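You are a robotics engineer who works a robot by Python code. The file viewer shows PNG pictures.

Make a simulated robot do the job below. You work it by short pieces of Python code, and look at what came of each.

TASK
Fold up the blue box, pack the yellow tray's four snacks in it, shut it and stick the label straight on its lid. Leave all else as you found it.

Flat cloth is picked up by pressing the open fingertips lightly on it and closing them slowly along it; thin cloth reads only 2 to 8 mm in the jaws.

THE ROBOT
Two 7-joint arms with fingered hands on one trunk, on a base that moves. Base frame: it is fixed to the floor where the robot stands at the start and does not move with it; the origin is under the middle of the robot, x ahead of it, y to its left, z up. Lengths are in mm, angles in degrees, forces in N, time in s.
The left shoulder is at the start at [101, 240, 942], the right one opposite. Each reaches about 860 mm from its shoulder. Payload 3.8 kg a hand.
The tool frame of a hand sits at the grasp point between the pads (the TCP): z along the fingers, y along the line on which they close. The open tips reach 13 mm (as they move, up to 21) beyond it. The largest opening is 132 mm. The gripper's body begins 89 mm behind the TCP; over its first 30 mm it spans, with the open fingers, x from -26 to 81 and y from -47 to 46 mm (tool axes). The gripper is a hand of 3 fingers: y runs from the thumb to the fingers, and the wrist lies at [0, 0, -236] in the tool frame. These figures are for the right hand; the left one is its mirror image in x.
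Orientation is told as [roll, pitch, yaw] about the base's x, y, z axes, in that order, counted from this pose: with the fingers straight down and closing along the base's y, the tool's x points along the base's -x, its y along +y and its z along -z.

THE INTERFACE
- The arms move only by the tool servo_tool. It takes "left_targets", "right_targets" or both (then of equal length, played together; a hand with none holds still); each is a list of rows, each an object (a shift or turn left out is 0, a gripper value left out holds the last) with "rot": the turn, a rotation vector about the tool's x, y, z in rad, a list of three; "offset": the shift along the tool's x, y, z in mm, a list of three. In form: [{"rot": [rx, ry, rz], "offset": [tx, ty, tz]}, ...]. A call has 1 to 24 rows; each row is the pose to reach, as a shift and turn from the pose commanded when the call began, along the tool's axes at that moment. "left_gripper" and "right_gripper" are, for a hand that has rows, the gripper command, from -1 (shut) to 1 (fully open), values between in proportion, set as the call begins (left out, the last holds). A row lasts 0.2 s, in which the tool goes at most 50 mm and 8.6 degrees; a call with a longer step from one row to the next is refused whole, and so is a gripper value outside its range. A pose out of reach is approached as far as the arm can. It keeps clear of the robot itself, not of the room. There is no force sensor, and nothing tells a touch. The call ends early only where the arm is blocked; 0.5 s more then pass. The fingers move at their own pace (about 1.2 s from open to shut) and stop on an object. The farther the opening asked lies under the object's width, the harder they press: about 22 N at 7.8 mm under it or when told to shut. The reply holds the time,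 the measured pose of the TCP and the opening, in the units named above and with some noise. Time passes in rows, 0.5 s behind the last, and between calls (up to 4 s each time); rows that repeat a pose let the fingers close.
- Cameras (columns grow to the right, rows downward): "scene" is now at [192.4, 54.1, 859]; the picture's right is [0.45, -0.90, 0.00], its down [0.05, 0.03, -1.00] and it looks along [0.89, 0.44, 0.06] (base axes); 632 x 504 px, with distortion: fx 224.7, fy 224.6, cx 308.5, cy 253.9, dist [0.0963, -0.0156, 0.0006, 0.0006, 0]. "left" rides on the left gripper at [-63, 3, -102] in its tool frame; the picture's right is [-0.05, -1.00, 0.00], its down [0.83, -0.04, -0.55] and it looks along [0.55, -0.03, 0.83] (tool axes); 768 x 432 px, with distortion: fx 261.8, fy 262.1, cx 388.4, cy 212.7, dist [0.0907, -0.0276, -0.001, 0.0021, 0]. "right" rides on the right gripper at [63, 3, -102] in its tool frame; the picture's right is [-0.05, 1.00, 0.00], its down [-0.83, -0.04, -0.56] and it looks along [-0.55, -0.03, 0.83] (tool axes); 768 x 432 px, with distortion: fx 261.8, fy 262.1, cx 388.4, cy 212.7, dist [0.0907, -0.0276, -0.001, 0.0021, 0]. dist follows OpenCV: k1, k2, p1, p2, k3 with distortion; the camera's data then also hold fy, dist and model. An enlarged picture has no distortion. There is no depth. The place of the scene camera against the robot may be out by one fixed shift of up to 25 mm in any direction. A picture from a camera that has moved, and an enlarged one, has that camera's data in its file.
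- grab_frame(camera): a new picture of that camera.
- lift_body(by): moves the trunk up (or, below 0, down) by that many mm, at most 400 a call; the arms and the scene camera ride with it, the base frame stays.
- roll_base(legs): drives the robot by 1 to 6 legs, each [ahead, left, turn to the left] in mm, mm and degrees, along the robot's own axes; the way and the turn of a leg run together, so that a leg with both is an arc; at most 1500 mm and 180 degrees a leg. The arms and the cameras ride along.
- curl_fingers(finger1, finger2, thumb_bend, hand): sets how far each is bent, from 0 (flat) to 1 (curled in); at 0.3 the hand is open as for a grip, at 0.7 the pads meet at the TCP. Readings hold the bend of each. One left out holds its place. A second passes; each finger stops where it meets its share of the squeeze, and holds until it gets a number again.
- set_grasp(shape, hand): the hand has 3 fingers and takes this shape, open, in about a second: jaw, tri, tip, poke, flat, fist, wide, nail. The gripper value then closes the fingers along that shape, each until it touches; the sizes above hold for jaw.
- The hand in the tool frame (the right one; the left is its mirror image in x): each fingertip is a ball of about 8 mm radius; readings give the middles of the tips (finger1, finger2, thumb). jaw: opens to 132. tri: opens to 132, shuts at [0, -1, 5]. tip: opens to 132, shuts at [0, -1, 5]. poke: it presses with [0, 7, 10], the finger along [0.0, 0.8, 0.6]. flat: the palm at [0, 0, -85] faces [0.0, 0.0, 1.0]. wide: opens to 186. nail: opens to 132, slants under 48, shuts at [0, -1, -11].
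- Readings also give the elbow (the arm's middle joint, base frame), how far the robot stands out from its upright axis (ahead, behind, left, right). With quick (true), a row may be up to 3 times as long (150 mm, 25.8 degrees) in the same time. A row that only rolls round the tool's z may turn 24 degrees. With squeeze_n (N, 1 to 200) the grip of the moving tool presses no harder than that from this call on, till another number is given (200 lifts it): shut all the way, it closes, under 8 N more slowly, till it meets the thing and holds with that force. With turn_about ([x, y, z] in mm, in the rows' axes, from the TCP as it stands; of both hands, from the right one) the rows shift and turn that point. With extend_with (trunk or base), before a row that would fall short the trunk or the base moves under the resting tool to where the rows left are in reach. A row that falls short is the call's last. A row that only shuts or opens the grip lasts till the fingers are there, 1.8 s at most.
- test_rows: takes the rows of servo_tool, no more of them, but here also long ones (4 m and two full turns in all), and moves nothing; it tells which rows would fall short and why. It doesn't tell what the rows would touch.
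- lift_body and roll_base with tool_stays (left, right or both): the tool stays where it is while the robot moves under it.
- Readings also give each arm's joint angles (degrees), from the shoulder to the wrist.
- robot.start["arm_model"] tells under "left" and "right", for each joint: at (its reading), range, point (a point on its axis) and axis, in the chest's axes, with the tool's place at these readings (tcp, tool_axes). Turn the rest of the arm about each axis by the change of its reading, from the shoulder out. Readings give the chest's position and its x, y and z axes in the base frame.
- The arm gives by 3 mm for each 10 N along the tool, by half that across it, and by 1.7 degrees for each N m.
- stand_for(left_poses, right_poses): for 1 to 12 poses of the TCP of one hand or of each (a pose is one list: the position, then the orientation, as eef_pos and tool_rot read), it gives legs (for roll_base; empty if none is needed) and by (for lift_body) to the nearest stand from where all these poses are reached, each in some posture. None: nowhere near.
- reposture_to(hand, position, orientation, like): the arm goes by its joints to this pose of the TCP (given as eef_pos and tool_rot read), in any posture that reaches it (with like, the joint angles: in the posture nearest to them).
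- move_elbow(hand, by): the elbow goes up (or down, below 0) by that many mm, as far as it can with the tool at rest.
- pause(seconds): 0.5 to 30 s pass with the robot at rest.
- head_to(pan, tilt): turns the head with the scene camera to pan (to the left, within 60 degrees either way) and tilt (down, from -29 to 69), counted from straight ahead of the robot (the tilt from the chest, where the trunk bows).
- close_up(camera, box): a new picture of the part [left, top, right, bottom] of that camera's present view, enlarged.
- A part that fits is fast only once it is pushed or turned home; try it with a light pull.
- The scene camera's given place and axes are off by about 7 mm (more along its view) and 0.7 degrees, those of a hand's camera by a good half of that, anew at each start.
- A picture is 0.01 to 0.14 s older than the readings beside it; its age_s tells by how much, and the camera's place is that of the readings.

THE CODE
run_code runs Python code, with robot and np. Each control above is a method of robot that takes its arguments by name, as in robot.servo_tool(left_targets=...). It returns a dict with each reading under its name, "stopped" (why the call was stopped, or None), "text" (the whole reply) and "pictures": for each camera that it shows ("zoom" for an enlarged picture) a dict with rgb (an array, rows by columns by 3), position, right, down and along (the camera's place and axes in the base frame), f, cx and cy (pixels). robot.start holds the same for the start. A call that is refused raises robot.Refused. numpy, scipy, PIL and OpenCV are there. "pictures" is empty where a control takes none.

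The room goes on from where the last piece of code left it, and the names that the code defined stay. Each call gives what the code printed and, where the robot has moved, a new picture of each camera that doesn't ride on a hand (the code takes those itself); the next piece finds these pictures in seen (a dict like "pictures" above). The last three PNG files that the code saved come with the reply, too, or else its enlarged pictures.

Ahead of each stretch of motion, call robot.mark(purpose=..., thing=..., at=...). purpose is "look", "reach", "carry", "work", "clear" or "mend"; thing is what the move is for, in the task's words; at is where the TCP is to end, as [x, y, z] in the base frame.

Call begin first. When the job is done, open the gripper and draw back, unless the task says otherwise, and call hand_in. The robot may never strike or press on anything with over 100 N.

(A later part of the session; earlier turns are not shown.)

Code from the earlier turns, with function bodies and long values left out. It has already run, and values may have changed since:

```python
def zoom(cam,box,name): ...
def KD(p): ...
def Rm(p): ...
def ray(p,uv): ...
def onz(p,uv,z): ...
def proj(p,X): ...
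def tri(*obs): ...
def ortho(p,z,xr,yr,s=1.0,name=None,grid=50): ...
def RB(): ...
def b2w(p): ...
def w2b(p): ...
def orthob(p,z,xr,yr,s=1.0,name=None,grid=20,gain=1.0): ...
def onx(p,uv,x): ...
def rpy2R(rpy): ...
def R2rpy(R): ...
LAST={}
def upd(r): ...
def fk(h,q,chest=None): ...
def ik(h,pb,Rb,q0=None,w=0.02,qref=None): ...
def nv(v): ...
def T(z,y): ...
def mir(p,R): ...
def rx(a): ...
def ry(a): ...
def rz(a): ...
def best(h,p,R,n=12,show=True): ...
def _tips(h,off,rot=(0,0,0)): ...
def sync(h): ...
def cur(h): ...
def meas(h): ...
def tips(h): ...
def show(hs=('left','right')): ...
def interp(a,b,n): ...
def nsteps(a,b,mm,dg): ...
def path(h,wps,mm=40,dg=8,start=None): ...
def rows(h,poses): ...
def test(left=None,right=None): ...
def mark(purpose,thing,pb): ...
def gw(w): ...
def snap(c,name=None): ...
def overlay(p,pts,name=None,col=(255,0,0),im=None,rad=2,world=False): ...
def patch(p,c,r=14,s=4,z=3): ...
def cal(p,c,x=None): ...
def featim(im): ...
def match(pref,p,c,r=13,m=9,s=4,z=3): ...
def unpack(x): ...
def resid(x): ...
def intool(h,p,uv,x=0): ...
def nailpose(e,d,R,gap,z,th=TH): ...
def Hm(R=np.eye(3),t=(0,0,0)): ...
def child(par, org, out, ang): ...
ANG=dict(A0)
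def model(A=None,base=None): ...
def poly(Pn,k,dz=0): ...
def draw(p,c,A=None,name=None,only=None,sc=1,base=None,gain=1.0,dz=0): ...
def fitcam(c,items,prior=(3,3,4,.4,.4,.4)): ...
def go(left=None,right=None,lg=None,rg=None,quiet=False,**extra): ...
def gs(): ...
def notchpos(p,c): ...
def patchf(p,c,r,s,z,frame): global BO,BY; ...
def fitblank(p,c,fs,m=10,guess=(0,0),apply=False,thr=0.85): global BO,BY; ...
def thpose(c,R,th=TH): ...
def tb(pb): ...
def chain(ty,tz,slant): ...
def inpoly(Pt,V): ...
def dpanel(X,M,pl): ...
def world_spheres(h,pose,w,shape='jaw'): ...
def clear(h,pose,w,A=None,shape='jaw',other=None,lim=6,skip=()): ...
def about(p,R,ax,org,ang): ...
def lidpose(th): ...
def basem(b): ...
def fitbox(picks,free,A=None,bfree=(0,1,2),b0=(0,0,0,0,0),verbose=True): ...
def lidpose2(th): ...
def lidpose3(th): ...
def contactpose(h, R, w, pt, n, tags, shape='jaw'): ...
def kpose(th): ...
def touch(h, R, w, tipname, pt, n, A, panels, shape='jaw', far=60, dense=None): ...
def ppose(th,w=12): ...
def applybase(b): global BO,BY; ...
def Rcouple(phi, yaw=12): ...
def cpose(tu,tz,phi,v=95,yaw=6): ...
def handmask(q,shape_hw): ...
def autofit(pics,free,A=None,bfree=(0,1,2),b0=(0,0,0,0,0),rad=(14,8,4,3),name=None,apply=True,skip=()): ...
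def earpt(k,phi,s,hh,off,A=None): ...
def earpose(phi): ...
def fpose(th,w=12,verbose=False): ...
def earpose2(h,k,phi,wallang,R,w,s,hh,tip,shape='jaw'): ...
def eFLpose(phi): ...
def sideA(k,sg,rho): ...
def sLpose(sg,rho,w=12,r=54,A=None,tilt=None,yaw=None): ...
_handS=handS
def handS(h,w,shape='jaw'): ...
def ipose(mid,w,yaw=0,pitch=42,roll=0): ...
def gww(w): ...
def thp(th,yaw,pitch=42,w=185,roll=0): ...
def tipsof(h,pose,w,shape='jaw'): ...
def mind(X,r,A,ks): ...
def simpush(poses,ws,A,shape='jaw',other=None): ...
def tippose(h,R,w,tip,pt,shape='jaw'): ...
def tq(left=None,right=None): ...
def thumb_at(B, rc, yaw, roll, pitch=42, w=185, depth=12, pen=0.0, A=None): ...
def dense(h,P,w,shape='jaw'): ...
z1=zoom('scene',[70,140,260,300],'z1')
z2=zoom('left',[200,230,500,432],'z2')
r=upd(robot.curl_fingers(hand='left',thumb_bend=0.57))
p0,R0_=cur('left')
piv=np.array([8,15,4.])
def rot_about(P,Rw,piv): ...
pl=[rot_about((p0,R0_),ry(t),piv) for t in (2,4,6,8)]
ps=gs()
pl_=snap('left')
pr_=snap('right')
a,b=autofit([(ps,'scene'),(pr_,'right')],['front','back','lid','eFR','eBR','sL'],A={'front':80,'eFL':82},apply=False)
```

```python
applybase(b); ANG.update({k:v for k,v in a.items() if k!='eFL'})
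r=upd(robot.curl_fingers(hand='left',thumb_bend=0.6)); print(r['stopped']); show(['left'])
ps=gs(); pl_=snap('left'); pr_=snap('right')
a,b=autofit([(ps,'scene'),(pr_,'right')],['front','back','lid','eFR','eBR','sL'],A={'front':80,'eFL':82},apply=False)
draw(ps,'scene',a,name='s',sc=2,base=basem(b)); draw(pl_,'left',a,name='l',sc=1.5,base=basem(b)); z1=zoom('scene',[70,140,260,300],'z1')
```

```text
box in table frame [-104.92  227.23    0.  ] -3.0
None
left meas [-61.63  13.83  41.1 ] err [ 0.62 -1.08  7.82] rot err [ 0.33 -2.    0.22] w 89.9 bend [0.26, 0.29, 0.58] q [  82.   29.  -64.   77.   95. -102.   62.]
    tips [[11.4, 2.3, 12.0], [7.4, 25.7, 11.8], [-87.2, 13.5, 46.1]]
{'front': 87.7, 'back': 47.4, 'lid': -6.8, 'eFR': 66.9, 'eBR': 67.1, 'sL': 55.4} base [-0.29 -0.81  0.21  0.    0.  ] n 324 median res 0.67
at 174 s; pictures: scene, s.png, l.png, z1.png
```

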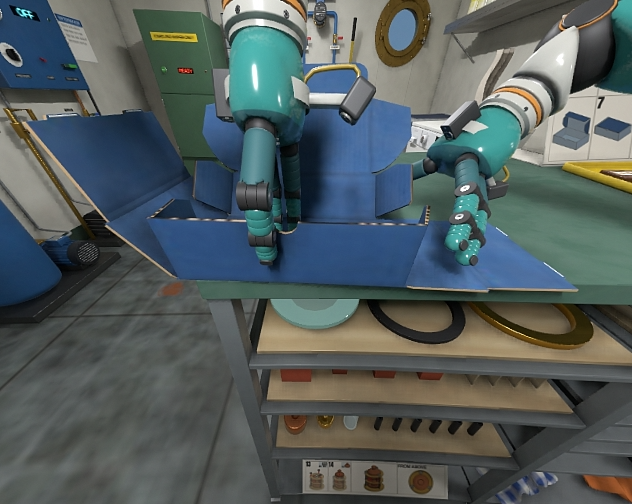

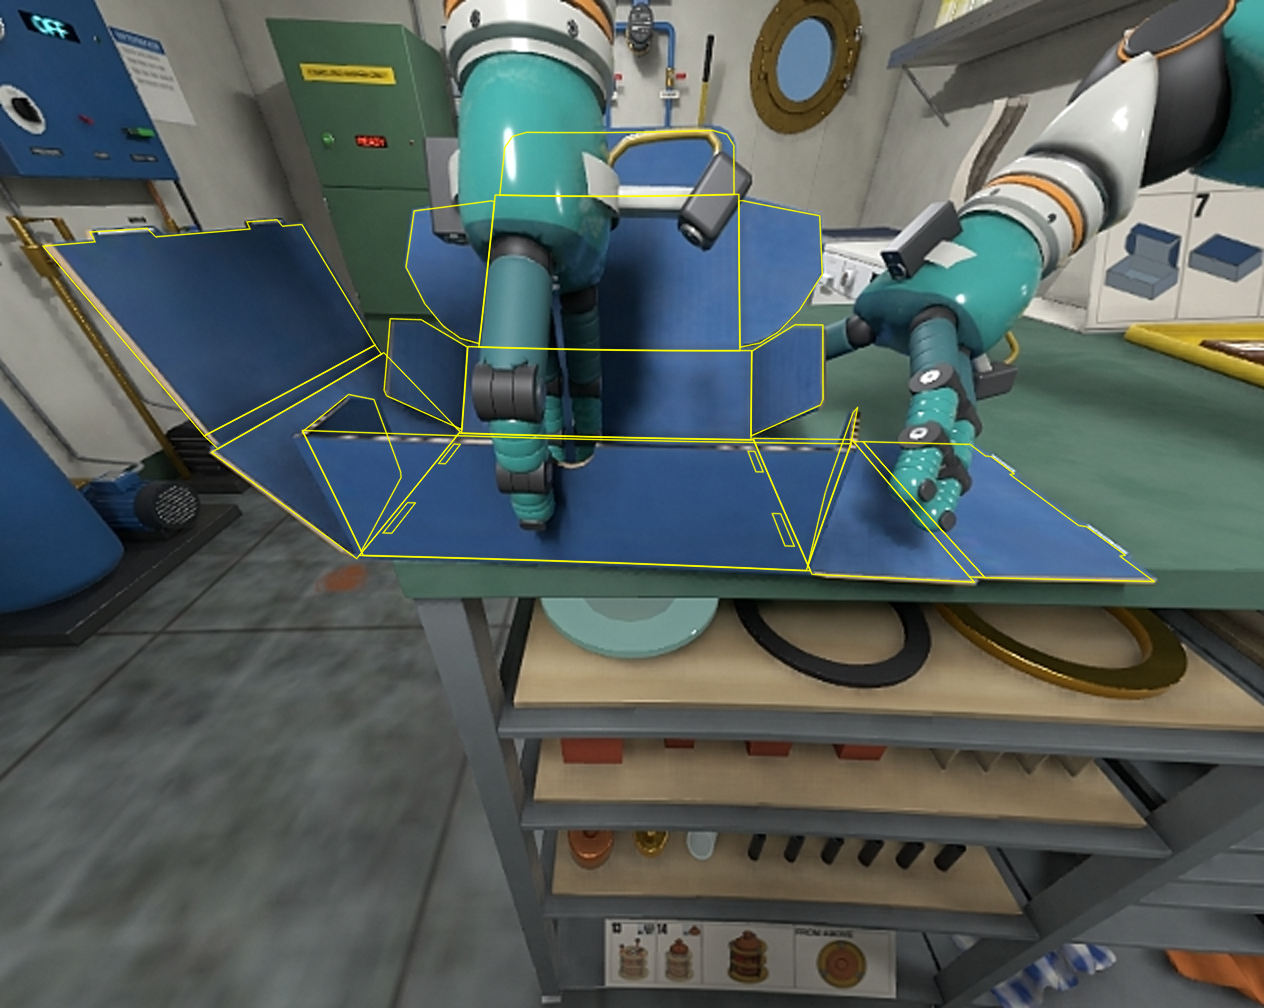

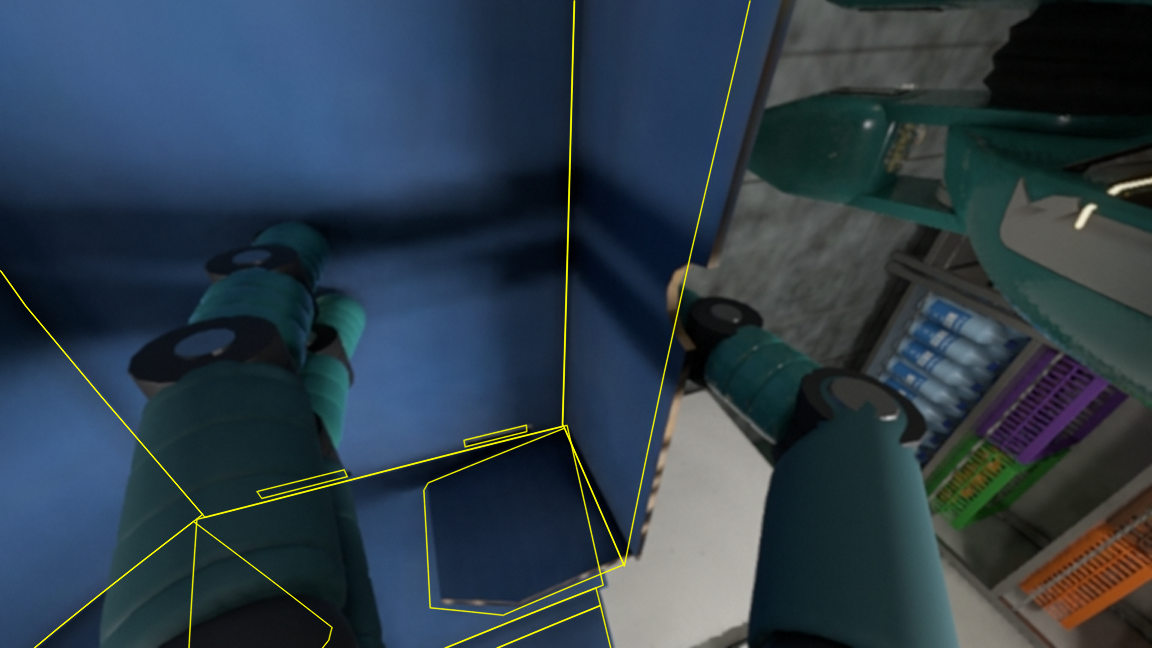

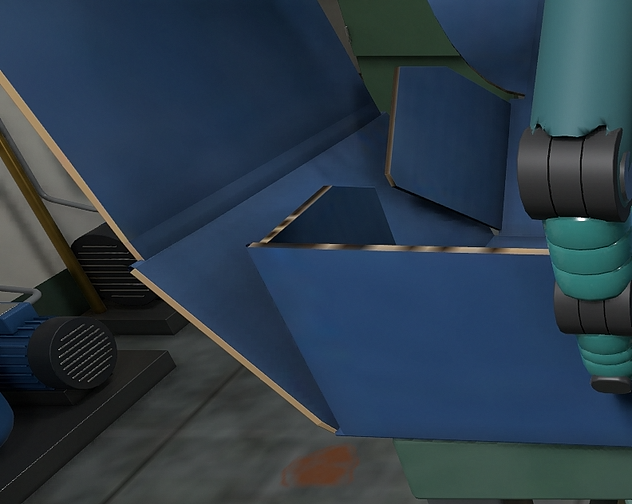

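```python
applybase(b); ANG.update({k:v for k,v in a.items() if k not in('eFL','front')}); ANG.update(front=84,eFL=85)
corr=np.array([-2.5,2,-1.5])
W=[thumb_at(B,rc,yaw,roll,depth=14) for B,rc,yaw,roll in [(52,58,22,8),(60,57,22,8),(70,56,22,8),(80,54,21,8),(89,53,19,7)]]
W=[(P[0]+corr,P[1]) for P in W]
pr=path('right',W,mm=7,dg=3)
print(len(pr),tq(right=pr),clear('right',W[-1],185,{'back':89},other=world_spheres('left',meas('left'),90,'jaw'),lim=10))
mark('work','blue box: fold the back wall up',W[-1][0])
go(right=pr,squeeze_n=200); show(['left'])
ps=gs(); pl_=snap('left'); pr_=snap('right')
a,b=autofit([(ps,'scene'),(pr_,'right')],['front','back','lid','eFR','eBR','sL'],A={'back':86,'eBL':85},apply=False)
draw(ps,'scene',a,name='s',sc=2,base=basem(b)); draw(pl_,'left',a,name='l',sc=1.5,base=basem(b)); draw(pr_,'right',a,name='r',sc=1.5,base=basem(b));
```

```text
box in table frame [-105.25  226.43    0.  ] -2.8
9 every row is in reach {'back:th': -2, 'back:th_tip': -1, 'eBR:th': -3, 'eBR:th_tip': 0, 'dR:th': 6}
right meas [  -7.53 -112.93   40.2 ] err [0.47 0.44 0.72] rot err [-0.06  0.19 -0.12] w 185.9 bend [0.02, 0.02, 0.0] q [  58.   46.  -44.   80.  111.  -78. -156.]
    tips [[-101.9, -154.6, 49.5], [-104.4, -139.4, 66.9], [95.4, -99.5, 40.8]]
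left meas [-62.32  14.94  40.5 ] err [-0.42 -1.02  7.22] rot err [ 0.22 -1.9   0.13] w 82.1 bend [0.24, 0.26, 0.61] q [  82.   29.  -64.   77.   95. -102.   61.]
    tips [[11.1, 2.5, 10.5], [9.9, 26.6, 11.5], [-78.2, 14.4, 46.9]]
{'front': 92.7, 'back': 84.4, 'lid': -7.3, 'eFR': 67.6, 'eBR': 66.9, 'sL': 51.5} base [ 2.97 -0.31  0.34  0.    0.  ] n 338 median res 0.72
at 176 s; pictures: scene, s.png, l.png, r.png
```

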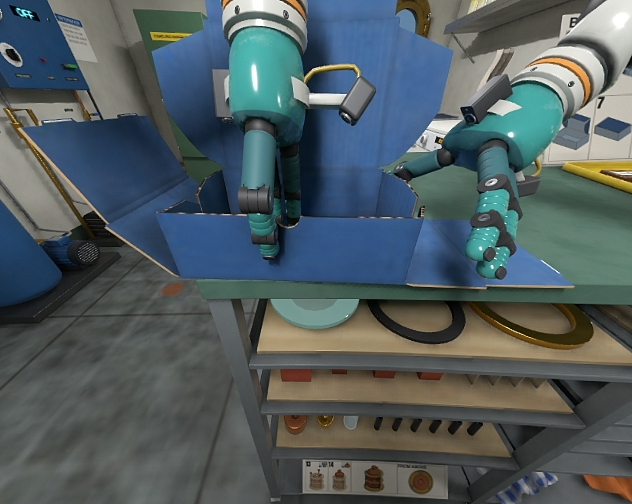

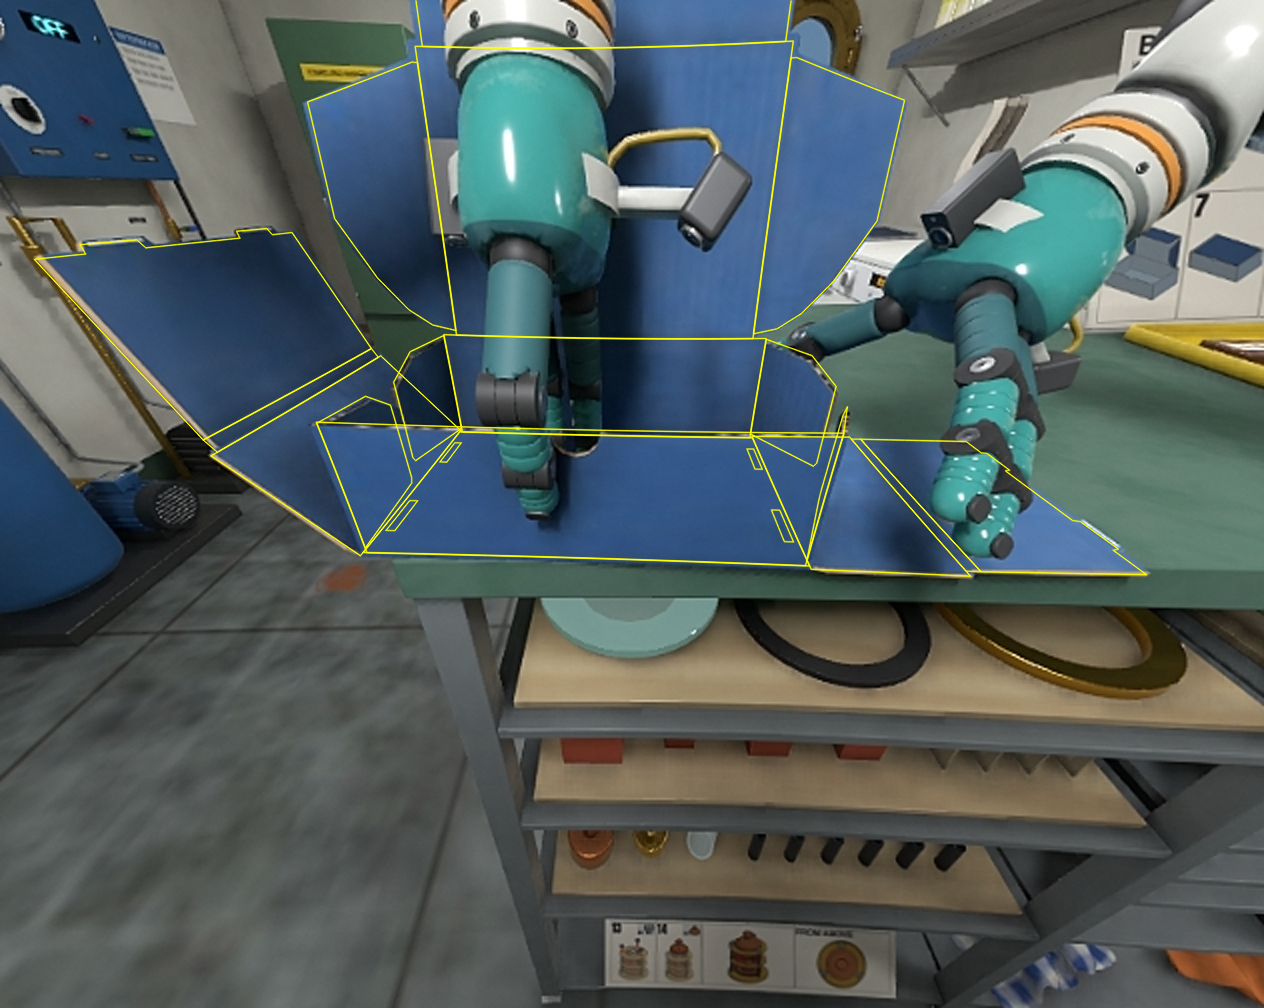

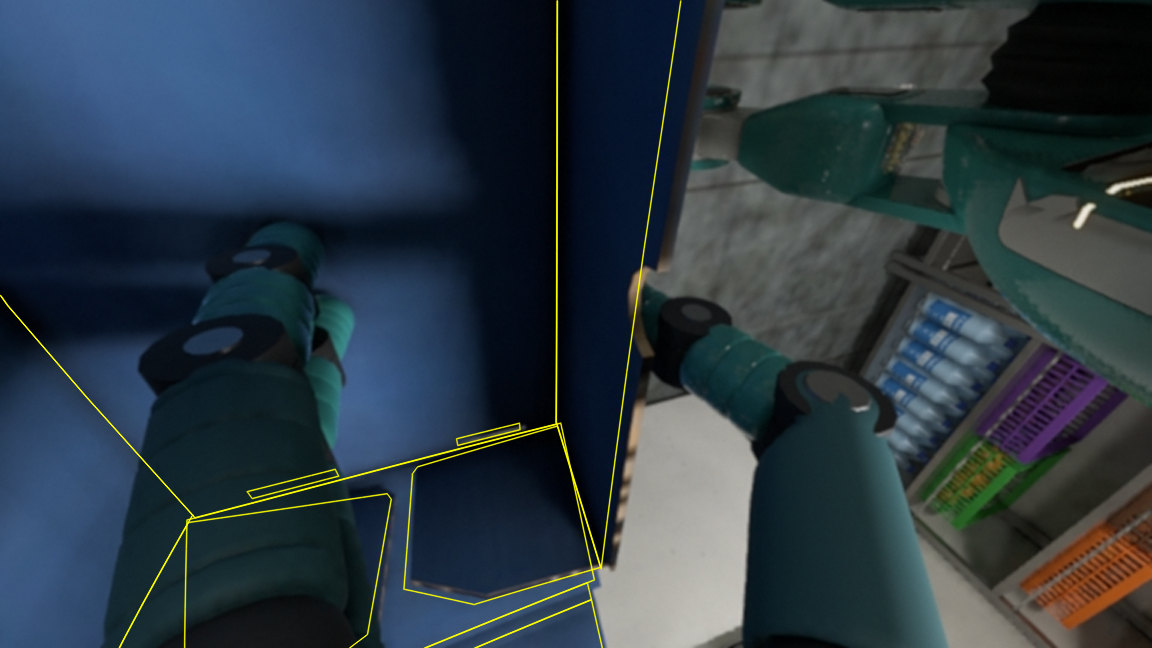

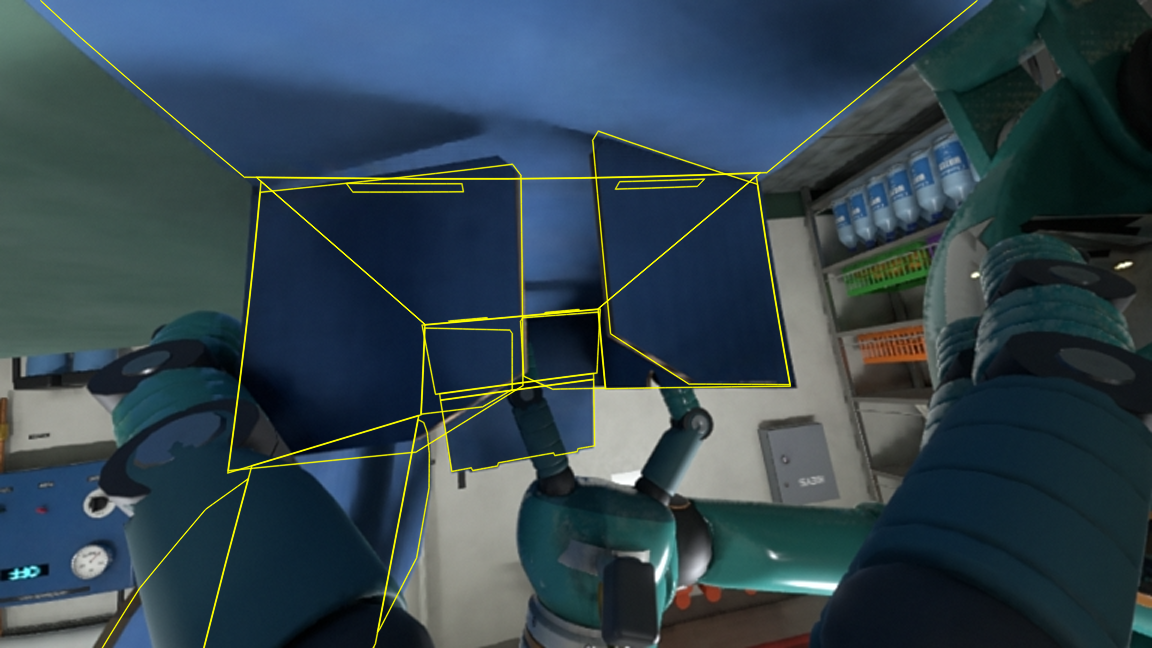

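```python
applybase(b); ANG.update(a); ANG.update(front=91,back=85,eFL=87,eBL=84)
Pm=meas('right'); X,r_,tag=dense('right',Pm,185); m=np.char.startswith(tag,'th'); dd=dpanel(X[m],*model()['back'])-r_[m]; print('now pen',dd.min().round(1),X[m][dd.argmin()].round(1),tipsof('right',Pm,185))
def gapF(P,w,F=90):
    X,r,tag=dense('right',P,w); Pn=model({'front':F}); o={}
    for f in('f1','f2'):
        m=np.char.startswith(tag,f); d=np.minimum(dpanel(X[m],*Pn['front']),dpanel(X[m],*Pn['eFR']))-r[m]; o[f]=(round(float(d.min()),1),X[m][d.argmin()].round().tolist())
    return o
for pitch,yaw,roll,depth in [(32,3,2,14),(32,0,2,12),(32,0,2,10),(30,-1,2,10)]:
    for w in (185,175,165,158):
        P=thumb_at(90,52,yaw,roll,pitch,w,depth); t=tipsof('right',P,w)
        print(pitch,yaw,roll,depth,w,P[0].round(),t['f1_tip'],t['f2_tip'],gapF(P,w),{k:v for k,v in clear('right',P,w,{'back':90},lim=12).items() if 'cam' in k or 'body' in k})
```

```text
box in table frame [-102.31  225.97    0.  ] -2.4
now pen -8.3 [  79.2 -114.3   53.2] {'f1_tip': [-104.6, -153.0, 48.9], 'f2_tip': [-106.9, -137.0, 66.6], 'th_tip': [89.1, -97.0, 38.8]}
32 3 2 14 185 [ -2. -92.  38.] [-102.5, -112.2, 36.9] [-102.3, -99.5, 57.2] {'f1': (9.0, [-87.0, -128.0, 47.0]), 'f2': (0.0, [-82.0, -120.0, 70.0])} {}
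32 3 2 14 175 [ -0. -96.  39.] [-95.7, -111.9, 35.8] [-95.6, -99.1, 56.2] {'f1': (6.2, [-84.0, -127.0, 45.0]), 'f2': (-2.6, [-80.0, -119.0, 68.0])} {}
32 3 2 14 165 [   2. -100.   43.] [-89.0, -111.5, 36.6] [-88.8, -98.8, 56.9] {'f1': (2.9, [-85.0, -119.0, 41.0]), 'f2': (-5.2, [-77.0, -117.0, 68.0])} {}
32 3 2 14 158 [   3. -102.   43.] [-84.5, -111.3, 36.0] [-84.3, -98.5, 56.3] {'f1': (-0.3, [-82.0, -117.0, 39.0]), 'f2': (-6.5, [-77.0, -115.0, 67.0])} {}
32 0 2 12 185 [ -2. -89.  38.] [-102.9, -103.6, 36.9] [-102.1, -90.9, 57.2] {'f1': (4.8, [-86.0, -123.0, 48.0]), 'f2': (-4.3, [-78.0, -118.0, 73.0])} {}
32 0 2 12 175 [  0. -93.  41.] [-96.2, -103.8, 37.5] [-95.3, -91.1, 57.8] {'f1': (2.2, [-83.0, -122.0, 48.0]), 'f2': (-6.3, [-76.0, -117.0, 73.0])} {}
32 0 2 12 165 [  2. -97.  43.] [-89.7, -104.0, 36.6] [-88.8, -91.3, 56.9] {'f1': (-0.1, [-81.0, -120.0, 47.0]), 'f2': (-8.6, [-74.0, -116.0, 72.0])} {}
32 0 2 12 158 [  2. -99.  45.] [-85.4, -104.1, 37.7] [-84.6, -91.4, 58.1] {'f1': (-2.1, [-81.0, -116.0, 45.0]), 'f2': (-9.7, [-74.0, -114.0, 72.0])} {}
32 0 2 10 185 [ -3. -91.  39.] [-104.6, -105.6, 38.5] [-103.8, -92.9, 58.8] {'f1': (7.4, [-87.0, -125.0, 50.0]), 'f2': (-1.4, [-80.0, -120.0, 75.0])} {}
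32 0 2 10 175 [ -2. -95.  42.] [-97.9, -105.8, 39.2] [-97.1, -93.1, 59.5] {'f1': (4.8, [-85.0, -124.0, 50.0]), 'f2': (-3.7, [-80.0, -116.0, 73.0])} {}
32 0 2 10 165 [ -0. -99.  44.] [-91.4, -106.0, 38.3] [-90.6, -93.3, 58.6] {'f1': (2.6, [-83.0, -122.0, 48.0]), 'f2': (-6.2, [-78.0, -115.0, 72.0])} {}
32 0 2 10 158 [   1. -101.   47.] [-86.7, -106.1, 40.1] [-85.8, -93.4, 60.5] {'f1': (-0.1, [-83.0, -116.0, 46.0]), 'f2': (-7.3, [-77.0, -113.0, 72.0])} {}
30 -1 2 10 185 [ -3. -89.  40.] [-104.4, -102.0, 39.0] [-103.4, -90.0, 59.8] {'f1': (5.6, [-85.0, -125.0, 51.0]), 'f2': (-2.5, [-80.0, -118.0, 75.0])} {}
30 -1 2 10 175 [ -1. -93.  43.] [-97.7, -102.3, 39.6] [-96.6, -90.3, 60.4] {'f1': (3.1, [-85.0, -121.0, 50.0]), 'f2': (-4.5, [-80.0, -114.0, 73.0])} {}
30 -1 2 10 165 [ -0. -98.  45.] [-91.4, -102.7, 38.7] [-90.4, -90.7, 59.5] {'f1': (1.1, [-81.0, -122.0, 50.0]), 'f2': (-7.3, [-76.0, -116.0, 73.0])} {}
30 -1 2 10 158 [   1. -100.   48.] [-86.4, -102.9, 40.5] [-85.4, -90.9, 61.2] {'f1': (-1.2, [-82.0, -117.0, 48.0]), 'f2': (-8.2, [-75.0, -114.0, 74.0])} {}
at 176 s; pictures: none, as the robot has not moved
```

```python
def toolcam(h,p):
    q=dict(cal(p,h)); P0=np.array(LAST[h+'_eef_pos'],float); R=rpy2R(LAST[h+'_tool_rot']); return q,P0,R
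def ontool(h,p,uv,x):
    q,P0,R=toolcam(h,p); d=np.array(ray(q,uv)).reshape(-1)[-3:]; o=R.T@(np.array(q['position'])-P0); d=R.T@d; return (o+d*(x-o[0])/d[0]).round(1)
for nm,uv,x in[('th mid',(160,452),11),('th dip',(150,371),10),('f1 mid',(1090,369),23),('f1 dip',(1080,274),22)]:
    print(nm,ontool('right',pr_,np.array(uv)/1.5,x))
print(LAST['right_fingertips'])
z1=zoom('right',[30,170,330,400],'z1'); z2=zoom('scene',[370,140,530,290],'z2')
```

```text
th mid [ 11.  -70.4 -59.3]
th dip [ 10.  -92.3 -37.5]
f1 mid [ 23.   62.9 -60.5]
f1 dip [ 22.   86.7 -34.6]
[[11.9, 102.1, -12.6], [-11.4, 102.5, -12.9], [0.6, -102.6, -16.0]]
at 176 s; pictures: z1.png, z2.png
```

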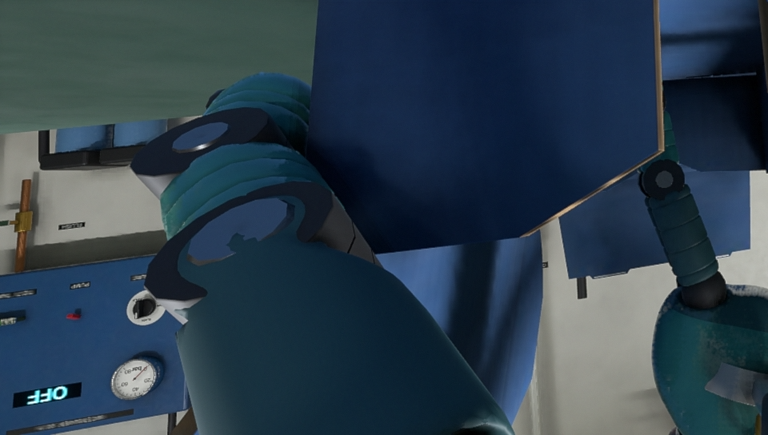

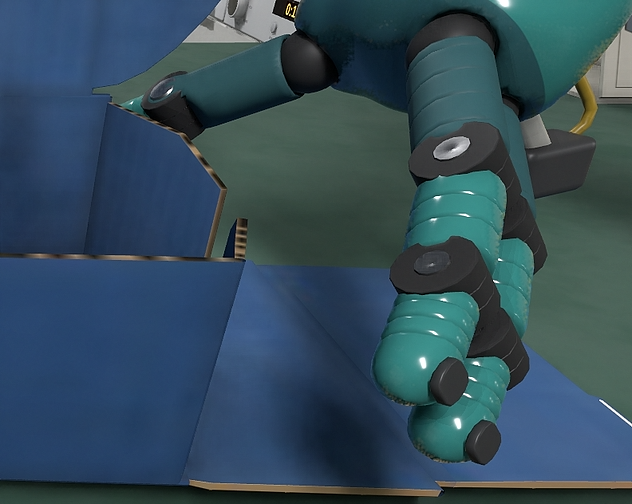

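```python
J132=np.array(chain(74.5,4.7,3)); JW={'th':np.array([(29,-89),(70,-59),(92,-37.5),(102.6,-16.)]),'f':np.array([(29,-89),(65,-58),(88,-33.5),(102.3,-12.7)])}
def wchain(k,w):
    s=np.interp(w,[132,185],[0,1]); 
    def at(s):
        d0=np.diff(J132,axis=0); d1=np.diff(JW[k],axis=0)
        an=(1-s)*np.arctan2(d0[:,0],d0[:,1])+s*np.arctan2(d1[:,0],d1[:,1]); L=(1-s)*np.linalg.norm(d0,axis=1)+s*np.linalg.norm(d1,axis=1)
        return np.vstack([J132[0],J132[0]+np.cumsum(np.c_[L*np.sin(an),L*np.cos(an)],0)])
    ss=np.linspace(0,1,21); ys=[at(t)[-1,0] for t in ss]
    return at(np.interp(w/2+8.5+s*1.3,ys,ss))
from functools import lru_cache
@lru_cache(500)
def _wide(w):
    S=[];tag=[]
    for nm,xs,sg,r in[('f1',12,1,8.),('f2',-12,1,8.),('th',0,-1,9.)]:
        J=wchain('th' if nm=='th' else 'f',w)
        for (a,b),(ra,rb),n in zip(zip(J[:-1],J[1:]),[(12,11),(10.5,9.5),(9,r)],(6,4,4)):
            for t in np.linspace(0,1,n): p=a+(b-a)*t; S.append([xs,sg*p[0],p[1],ra+(rb-ra)*t]); tag.append(nm+('_tip' if n==4 and ra==9 else ''))
    S0,t0=_handS('right',100); m=np.isin(t0,['body','cam']); return np.vstack([S,S0[m]]),np.r_[tag,t0[m]]
def handS(h,w,shape='jaw'):
    if w<=132: S,tag=_handS('right',w,shape)
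    else: S,tag=_wide(round(float(w),1))
    S=np.vstack([S,[[-42,0,-112,15],[-42,0,-135,15]]]); tag=np.r_[tag,['body','body']]
    if h=='left': S[:,0]*=-1
    return S,tag
X,r_,tag=dense('right',Pm,185); m=np.char.startswith(tag,'th'); dd=dpanel(X[m],*model()['back'])-r_[m]; print('now pen',dd.min().round(1),X[m][dd.argmin()].round(1),tipsof('right',Pm,185))
for pitch,yaw,roll,depth in [(34,3,0,14),(34,1,0,14),(34,1,0,12)]:
    for w in (185,175,165,158):
        P=thumb_at(90,49,yaw,roll,pitch,w,depth,pen=1.5); t=tipsof('right',P,w)
        print(pitch,yaw,roll,depth,w,P[0].round(),t['f1_tip'],t['f2_tip'],gapF(P,w),{k:v for k,v in clear('right',P,w,{'back':90},lim=12).items() if 'cam' in k or 'body' in k})
```

```text
now pen -1.9 [  84.7 -119.1   58.3] {'f1_tip': [-105.9, -153.9, 49.5], 'f2_tip': [-108.1, -137.8, 67.2], 'th_tip': [91.5, -99.2, 41.1]}
34 3 0 14 185 [-11. -91.  28.] [-112.6, -113.9, 25.5] [-113.3, -100.5, 45.4] {'f1': (17.3, [-89.0, -137.0, 42.0]), 'f2': (6.9, [-85.0, -128.0, 65.0])} {'r2R:cam': 10}
34 3 0 14 175 [ -9. -95.  32.] [-105.1, -113.8, 26.9] [-105.8, -100.4, 46.8] {'f1': (15.6, [-91.0, -133.0, 41.0]), 'f2': (5.7, [-84.0, -127.0, 65.0])} {}
34 3 0 14 165 [ -6. -99.  36.] [-97.1, -113.8, 28.5] [-97.8, -100.3, 48.4] {'f1': (11.6, [-92.0, -124.0, 35.0]), 'f2': (3.4, [-84.0, -123.0, 64.0])} {}
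34 3 0 14 158 [  -3. -101.   39.] [-91.0, -113.7, 30.2] [-91.7, -100.3, 50.0] {'f1': (6.9, [-89.0, -120.0, 34.0]), 'f2': (1.0, [-82.0, -121.0, 64.0])} {}
34 1 0 14 185 [-10. -88.  28.] [-111.7, -106.8, 25.5] [-112.0, -93.4, 45.4] {'f1': (12.3, [-87.0, -133.0, 43.0]), 'f2': (1.9, [-82.0, -124.0, 66.0])} {'r2R:cam': 10}
34 1 0 14 175 [ -7. -92.  31.] [-104.3, -107.1, 25.5] [-104.5, -93.7, 45.4] {'f1': (10.8, [-88.0, -130.0, 41.0]), 'f2': (0.9, [-81.0, -123.0, 66.0])} {}
34 1 0 14 165 [ -5. -95.  33.] [-96.5, -107.4, 25.6] [-96.7, -93.9, 45.5] {'f1': (8.4, [-86.0, -128.0, 40.0]), 'f2': (-1.0, [-79.0, -122.0, 65.0])} {}
34 1 0 14 158 [ -3. -98.  38.] [-90.9, -107.5, 28.8] [-91.1, -94.1, 48.7] {'f1': (4.7, [-87.0, -118.0, 36.0]), 'f2': (-3.0, [-78.0, -120.0, 66.0])} {}
34 1 0 12 185 [-12. -90.  30.] [-114.2, -108.8, 26.8] [-114.5, -95.4, 46.7] {'f1': (15.4, [-89.0, -135.0, 45.0]), 'f2': (5.1, [-84.0, -126.0, 68.0])} {'r2R:cam': 11}
34 1 0 12 175 [ -9. -94.  35.] [-106.0, -109.1, 29.6] [-106.2, -95.7, 49.5] {'f1': (13.4, [-90.0, -132.0, 45.0]), 'f2': (3.5, [-82.0, -125.0, 70.0])} {}
34 1 0 12 165 [ -6. -97.  37.] [-97.5, -109.4, 29.9] [-97.7, -95.9, 49.8] {'f1': (10.3, [-92.0, -122.0, 38.0]), 'f2': (1.1, [-82.0, -121.0, 67.0])} {}
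34 1 0 12 158 [  -3. -100.   39.] [-91.2, -109.5, 30.2] [-91.4, -96.1, 50.0] {'f1': (5.7, [-88.0, -118.0, 36.0]), 'f2': (-1.5, [-81.0, -119.0, 66.0])} {}
at 176 s; pictures: none, as the robot has not moved
```

```python
W=[thumb_at(B,rc,yaw,roll,pitch,185,dep,pen=1.8) for B,rc,yaw,roll,pitch,dep in [(87,56,15,5,40,14),(88,54,10,3,38,14),(89,52,5,1,36,13.5),(89,51,1.5,0,35,13)]]
P2=thumb_at(89.5,50,1.5,0,35,160,13,pen=1.8)
oth=world_spheres('left',meas('left'),82,'jaw')
for P in W: print(P[0].round(),gapF(P,185,91),clear('right',P,185,{'back':89},other=oth,lim=10,skip=('back','front','eFR','eBR')))
print(P2[0].round(),gapF(P2,160,91))
pr=path('right',W,mm=8,dg=3.5); print(len(pr),tq(right=pr+[P2]))
mark('reach','blue box: hold both walls upright',P2[0])
go(right=pr)
ps=gs(); pr_=snap('right')
a,b=autofit([(ps,'scene'),(pr_,'right')],['front','back','lid','eFR','eBR','sL'],A={'back':88},apply=False)
draw(ps,'scene',a,name='s',sc=2,base=basem(b)); draw(pr_,'right',a,name='r',sc=1.5,base=basem(b));
```

```text
[ -13. -108.   38.] {'f1': (38.0, [-99.0, -153.0, 50.0]), 'f2': (25.4, [-90.0, -145.0, 76.0])} {'dR:th': 7}
[ -13. -101.   35.] {'f1': (29.5, [-92.0, -149.0, 51.0]), 'f2': (17.5, [-87.0, -138.0, 73.0])} {'dR:th': 10}
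[-12. -95.  31.] {'f1': (21.4, [-92.0, -140.0, 46.0]), 'f2': (10.4, [-84.0, -131.0, 70.0])} {}
[-11. -90.  31.] {'f1': (15.2, [-88.0, -135.0, 47.0]), 'f2': (4.8, [-83.0, -126.0, 69.0])} {}
[ -4. -99.  39.] {'f1': (7.5, [-89.0, -120.0, 38.0]), 'f2': (-0.2, [-79.0, -122.0, 69.0])}
6 every row is in reach
right meas [ -9.83 -90.12  29.9 ] err [ 1.1  -0.29 -1.12] rot err [ 0.1  -0.11 -0.23] w 185.8 bend [0.02, 0.02, 0.0] q [  48.   48.  -40.   92.  106.  -60. -149.]
    tips [[-111.5, -109.5, 27.1], [-112.2, -96.4, 46.4], [93.0, -101.3, 38.8]]
{'front': 84.2, 'back': 87.5, 'lid': -6.3, 'eFR': 66.4, 'eBR': 67.1, 'sL': 51.8} base [-0.14 -0.04  0.08  0.    0.  ] n 312 median res 0.65
at 178 s; pictures: scene, right.png, s.png, r.png
```

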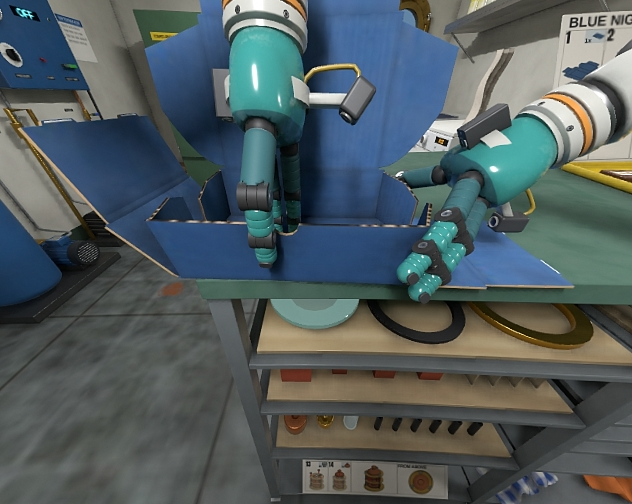

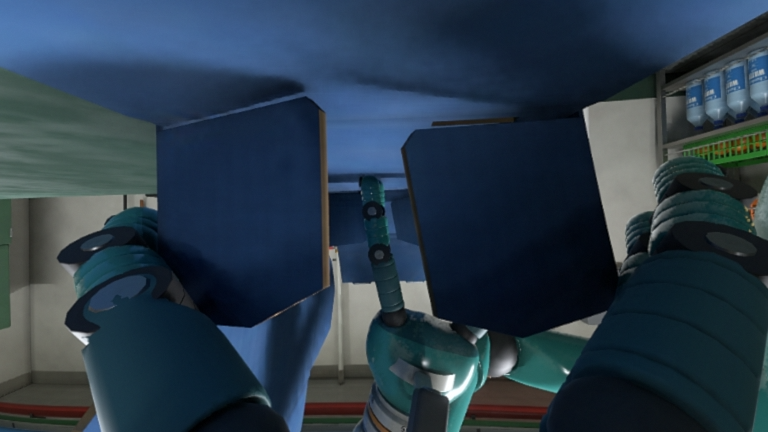

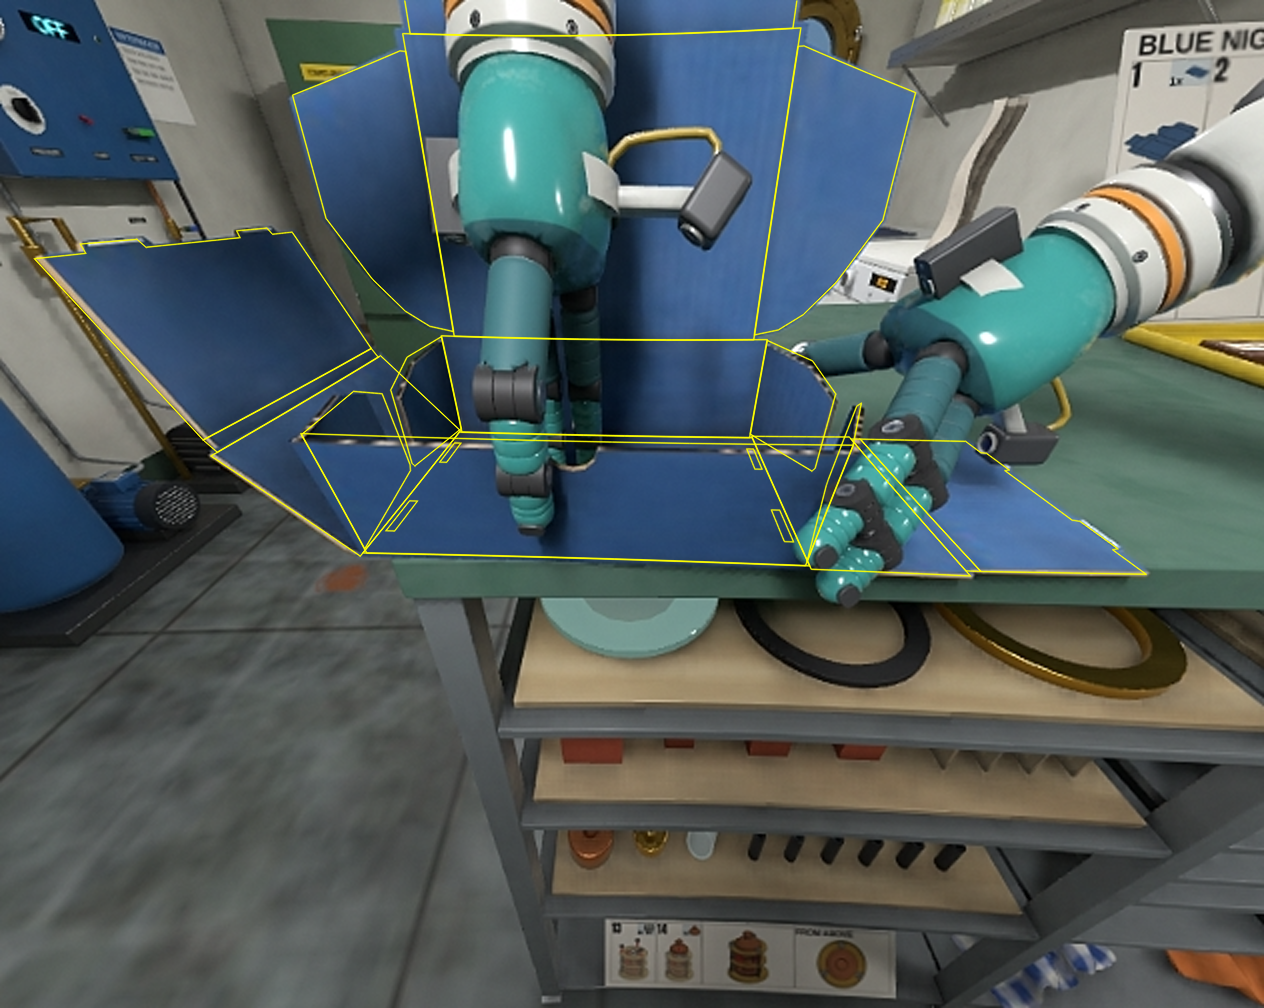

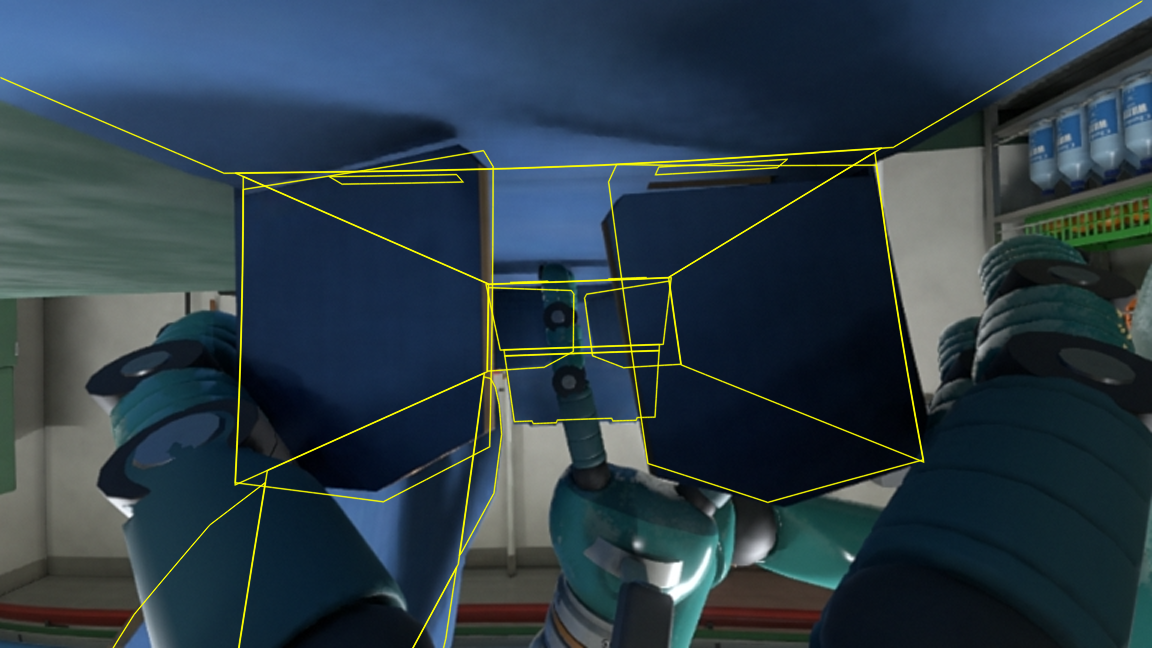

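```python
applybase(b); ANG.update(a); ANG.update(front=82)
P2=thumb_at(89.5,47,2,0,35,158,13,pen=1.8); print(P2[0],gapF(P2,158,90),tipsof('right',P2,158))
pr=path('right',[P2],mm=5); print(len(pr))
mark('work','blue box: hold both walls upright',P2[0])
go(right=pr,rg=gww(157)); show(['left'])
ps=gs(); pr_=snap('right')
a,b=autofit([(ps,'scene'),(pr_,'right')],['front','back','lid','eFR','eBR','sL'],A={'back':88,'front':88},apply=False)
draw(ps,'scene',a,name='s',sc=2,base=basem(b)); draw(pr_,'right',a,name='r',sc=1.5,base=basem(b)); z2=zoom('scene',[350,140,510,310],'z2')
```

```text
box in table frame [-102.45  225.94    0.  ] -2.3
[  -3.11 -100.22   36.61] {'f1': (6.2, [-89.0, -118.0, 32.0]), 'f2': (-0.8, [-80.0, -121.0, 64.0])} {'f1_tip': [-90.9, -111.8, 27.9], 'f2_tip': [-91.4, -98.1, 47.6], 'th_tip': [85.1, -100.0, 38.6]}
3
right meas [ -3.43 -99.91  36.4 ] err [-0.32  0.31 -0.21] rot err [-0.29 -0.18 -0.2 ] w 171.9 bend [0.15, 0.12, 0.0] q [  49.   49.  -39.   90.  108.  -62. -150.]
    tips [[-92.9, -113.3, 28.0], [-95.9, -101.5, 50.0], [92.0, -104.8, 41.9]]
left meas [-64.29  15.21  41.  ] err [ 0.31 -1.57  7.72] rot err [ 0.4  -2.11  0.02] w 83.4 bend [0.23, 0.26, 0.61] q [  82.   29.  -64.   77.   95. -102.   61.]
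    tips [[10.4, 3.0, 11.0], [7.7, 27.1, 11.7], [-80.3, 15.8, 46.7]]
{'front': 93.3, 'back': 83.3, 'lid': -8.9, 'eFR': 78.0, 'eBR': 67.9, 'sL': 51.9} base [-0.1  -0.45  0.12  0.    0.  ] n 299 median res 0.78
at 180 s; pictures: scene, s.png, r.png, z2.png
```

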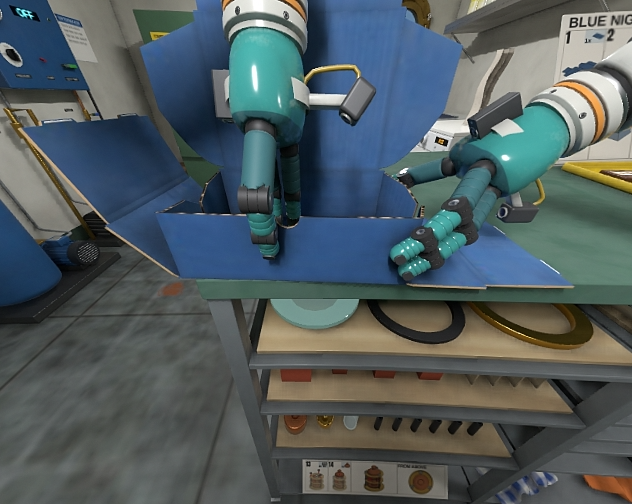

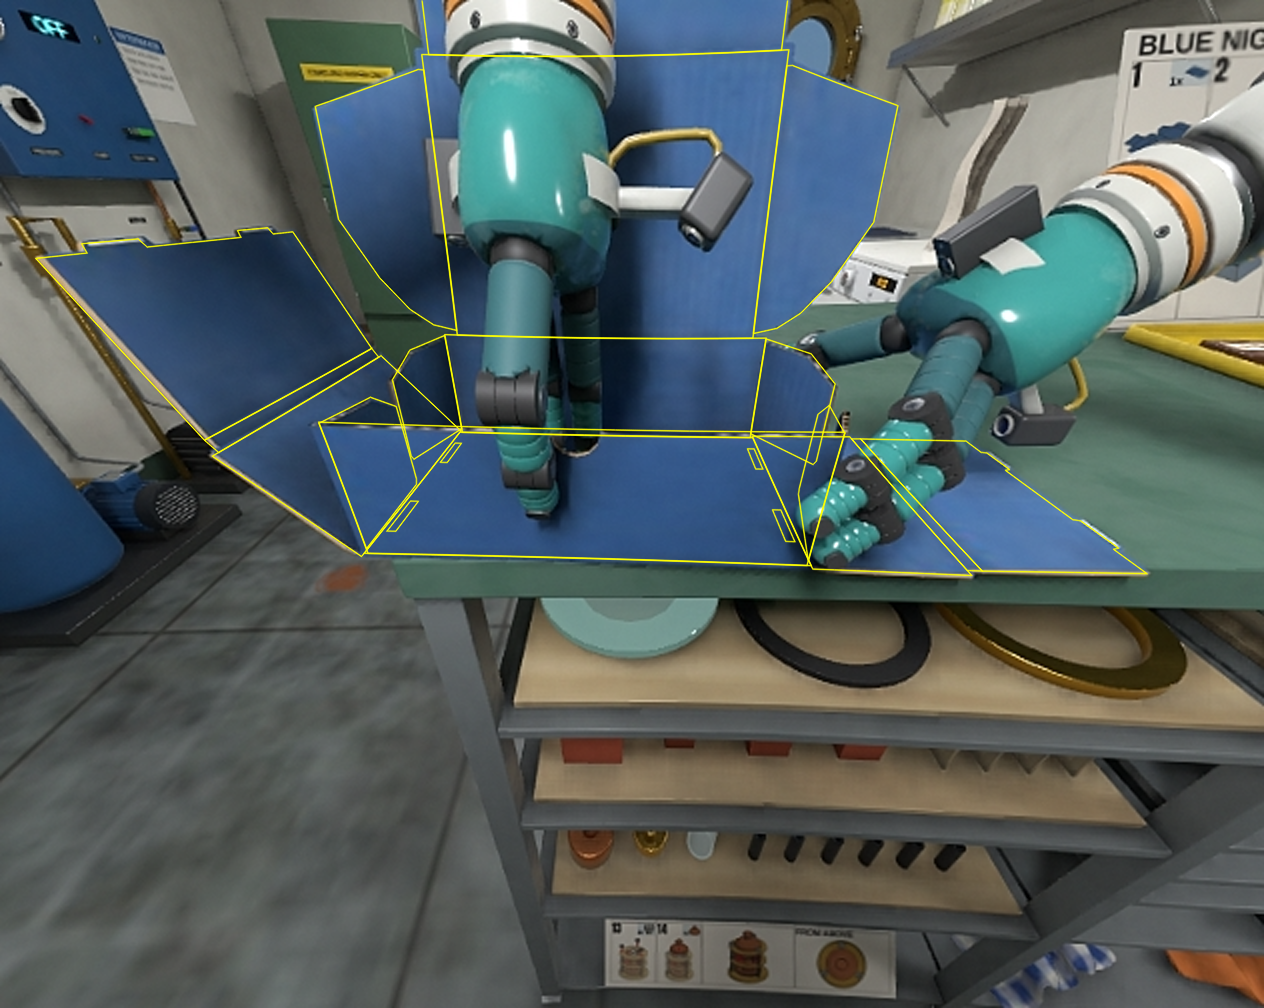

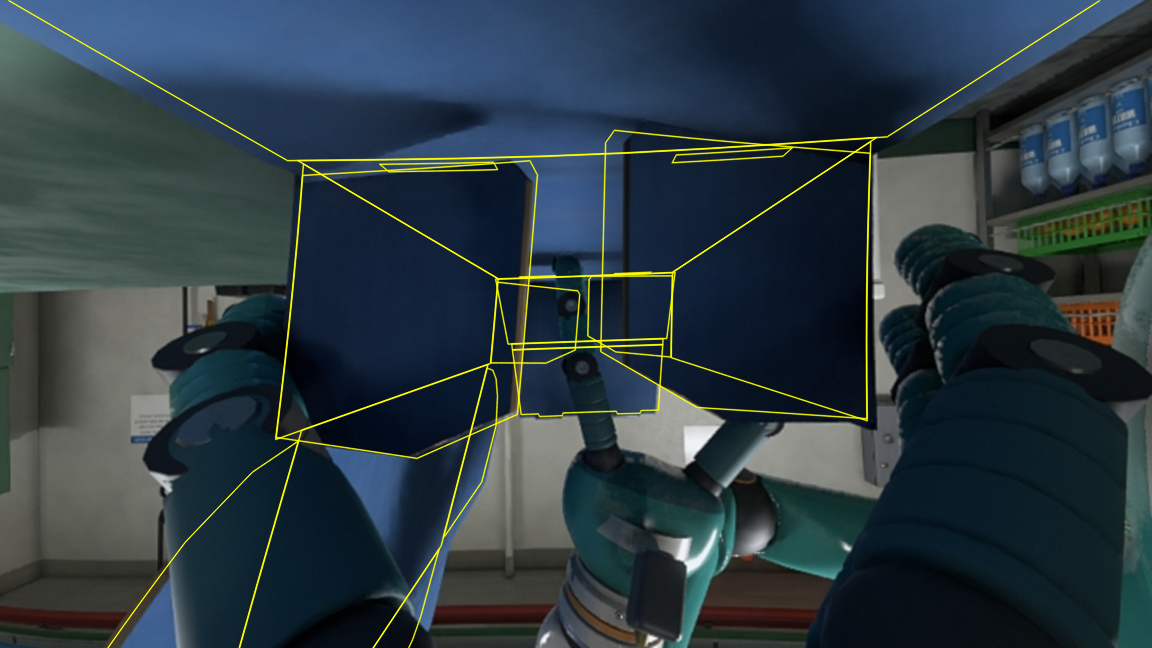

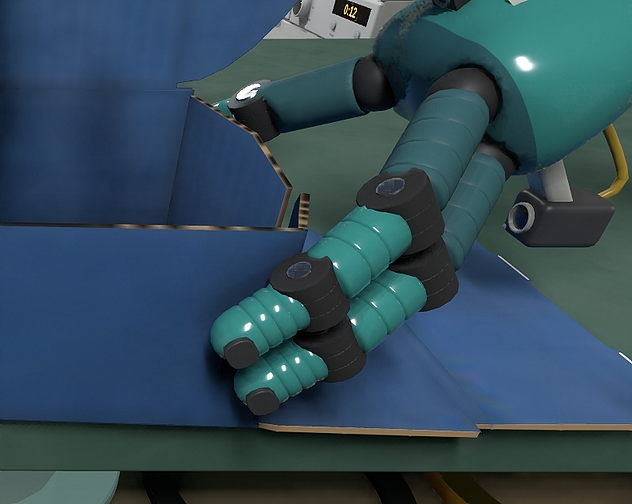

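```python
applybase(b); ANG.update({k:v for k,v in a.items() if k!='eFR'})
mark('clear','blue box: front wall',cur('left')[0])
r=upd(robot.curl_fingers(hand='left',thumb_bend=0.42)); show()
ps=gs(); pr_=snap('right')
a,b=autofit([(ps,'scene'),(pr_,'right')],['front','back','lid','eBR','sL'],A={'back':86,'front':86},apply=False)
draw(ps,'scene',a,name='s',sc=2,base=basem(b)); draw(pr_,'right',a,name='r',sc=1.5,base=basem(b));
```

```text
box in table frame [-102.57  225.49    0.  ] -2.2
left meas [-63.63  15.71  41.1 ] err [ 0.84 -1.66  7.82] rot err [ 0.4  -2.11  0.02] w 111.9 bend [0.23, 0.27, 0.43] q [  82.   29.  -64.   77.   95. -102.   61.]
    tips [[11.0, 3.4, 11.1], [8.1, 26.1, 11.6], [-109.0, 16.3, 54.5]]
right meas [ -2.45 -99.73  36.  ] err [ 0.77  0.04 -0.61] rot err [-0.29 -0.3  -0.46] w 156.6 bend [0.22, 0.19, 0.09] q [  48.   49.  -39.   90.  108.  -62. -150.]
    tips [[-84.8, -109.1, 25.4], [-89.3, -96.8, 46.8], [85.2, -100.4, 38.5]]
{'front': 91.9, 'back': 90.9, 'lid': -7.7, 'eBR': 69.1, 'sL': 51.4} base [ 0.51  0.74 -0.22  0.    0.  ] n 289 median res 0.69
at 181 s; pictures: scene, right.png, s.png, r.png
```

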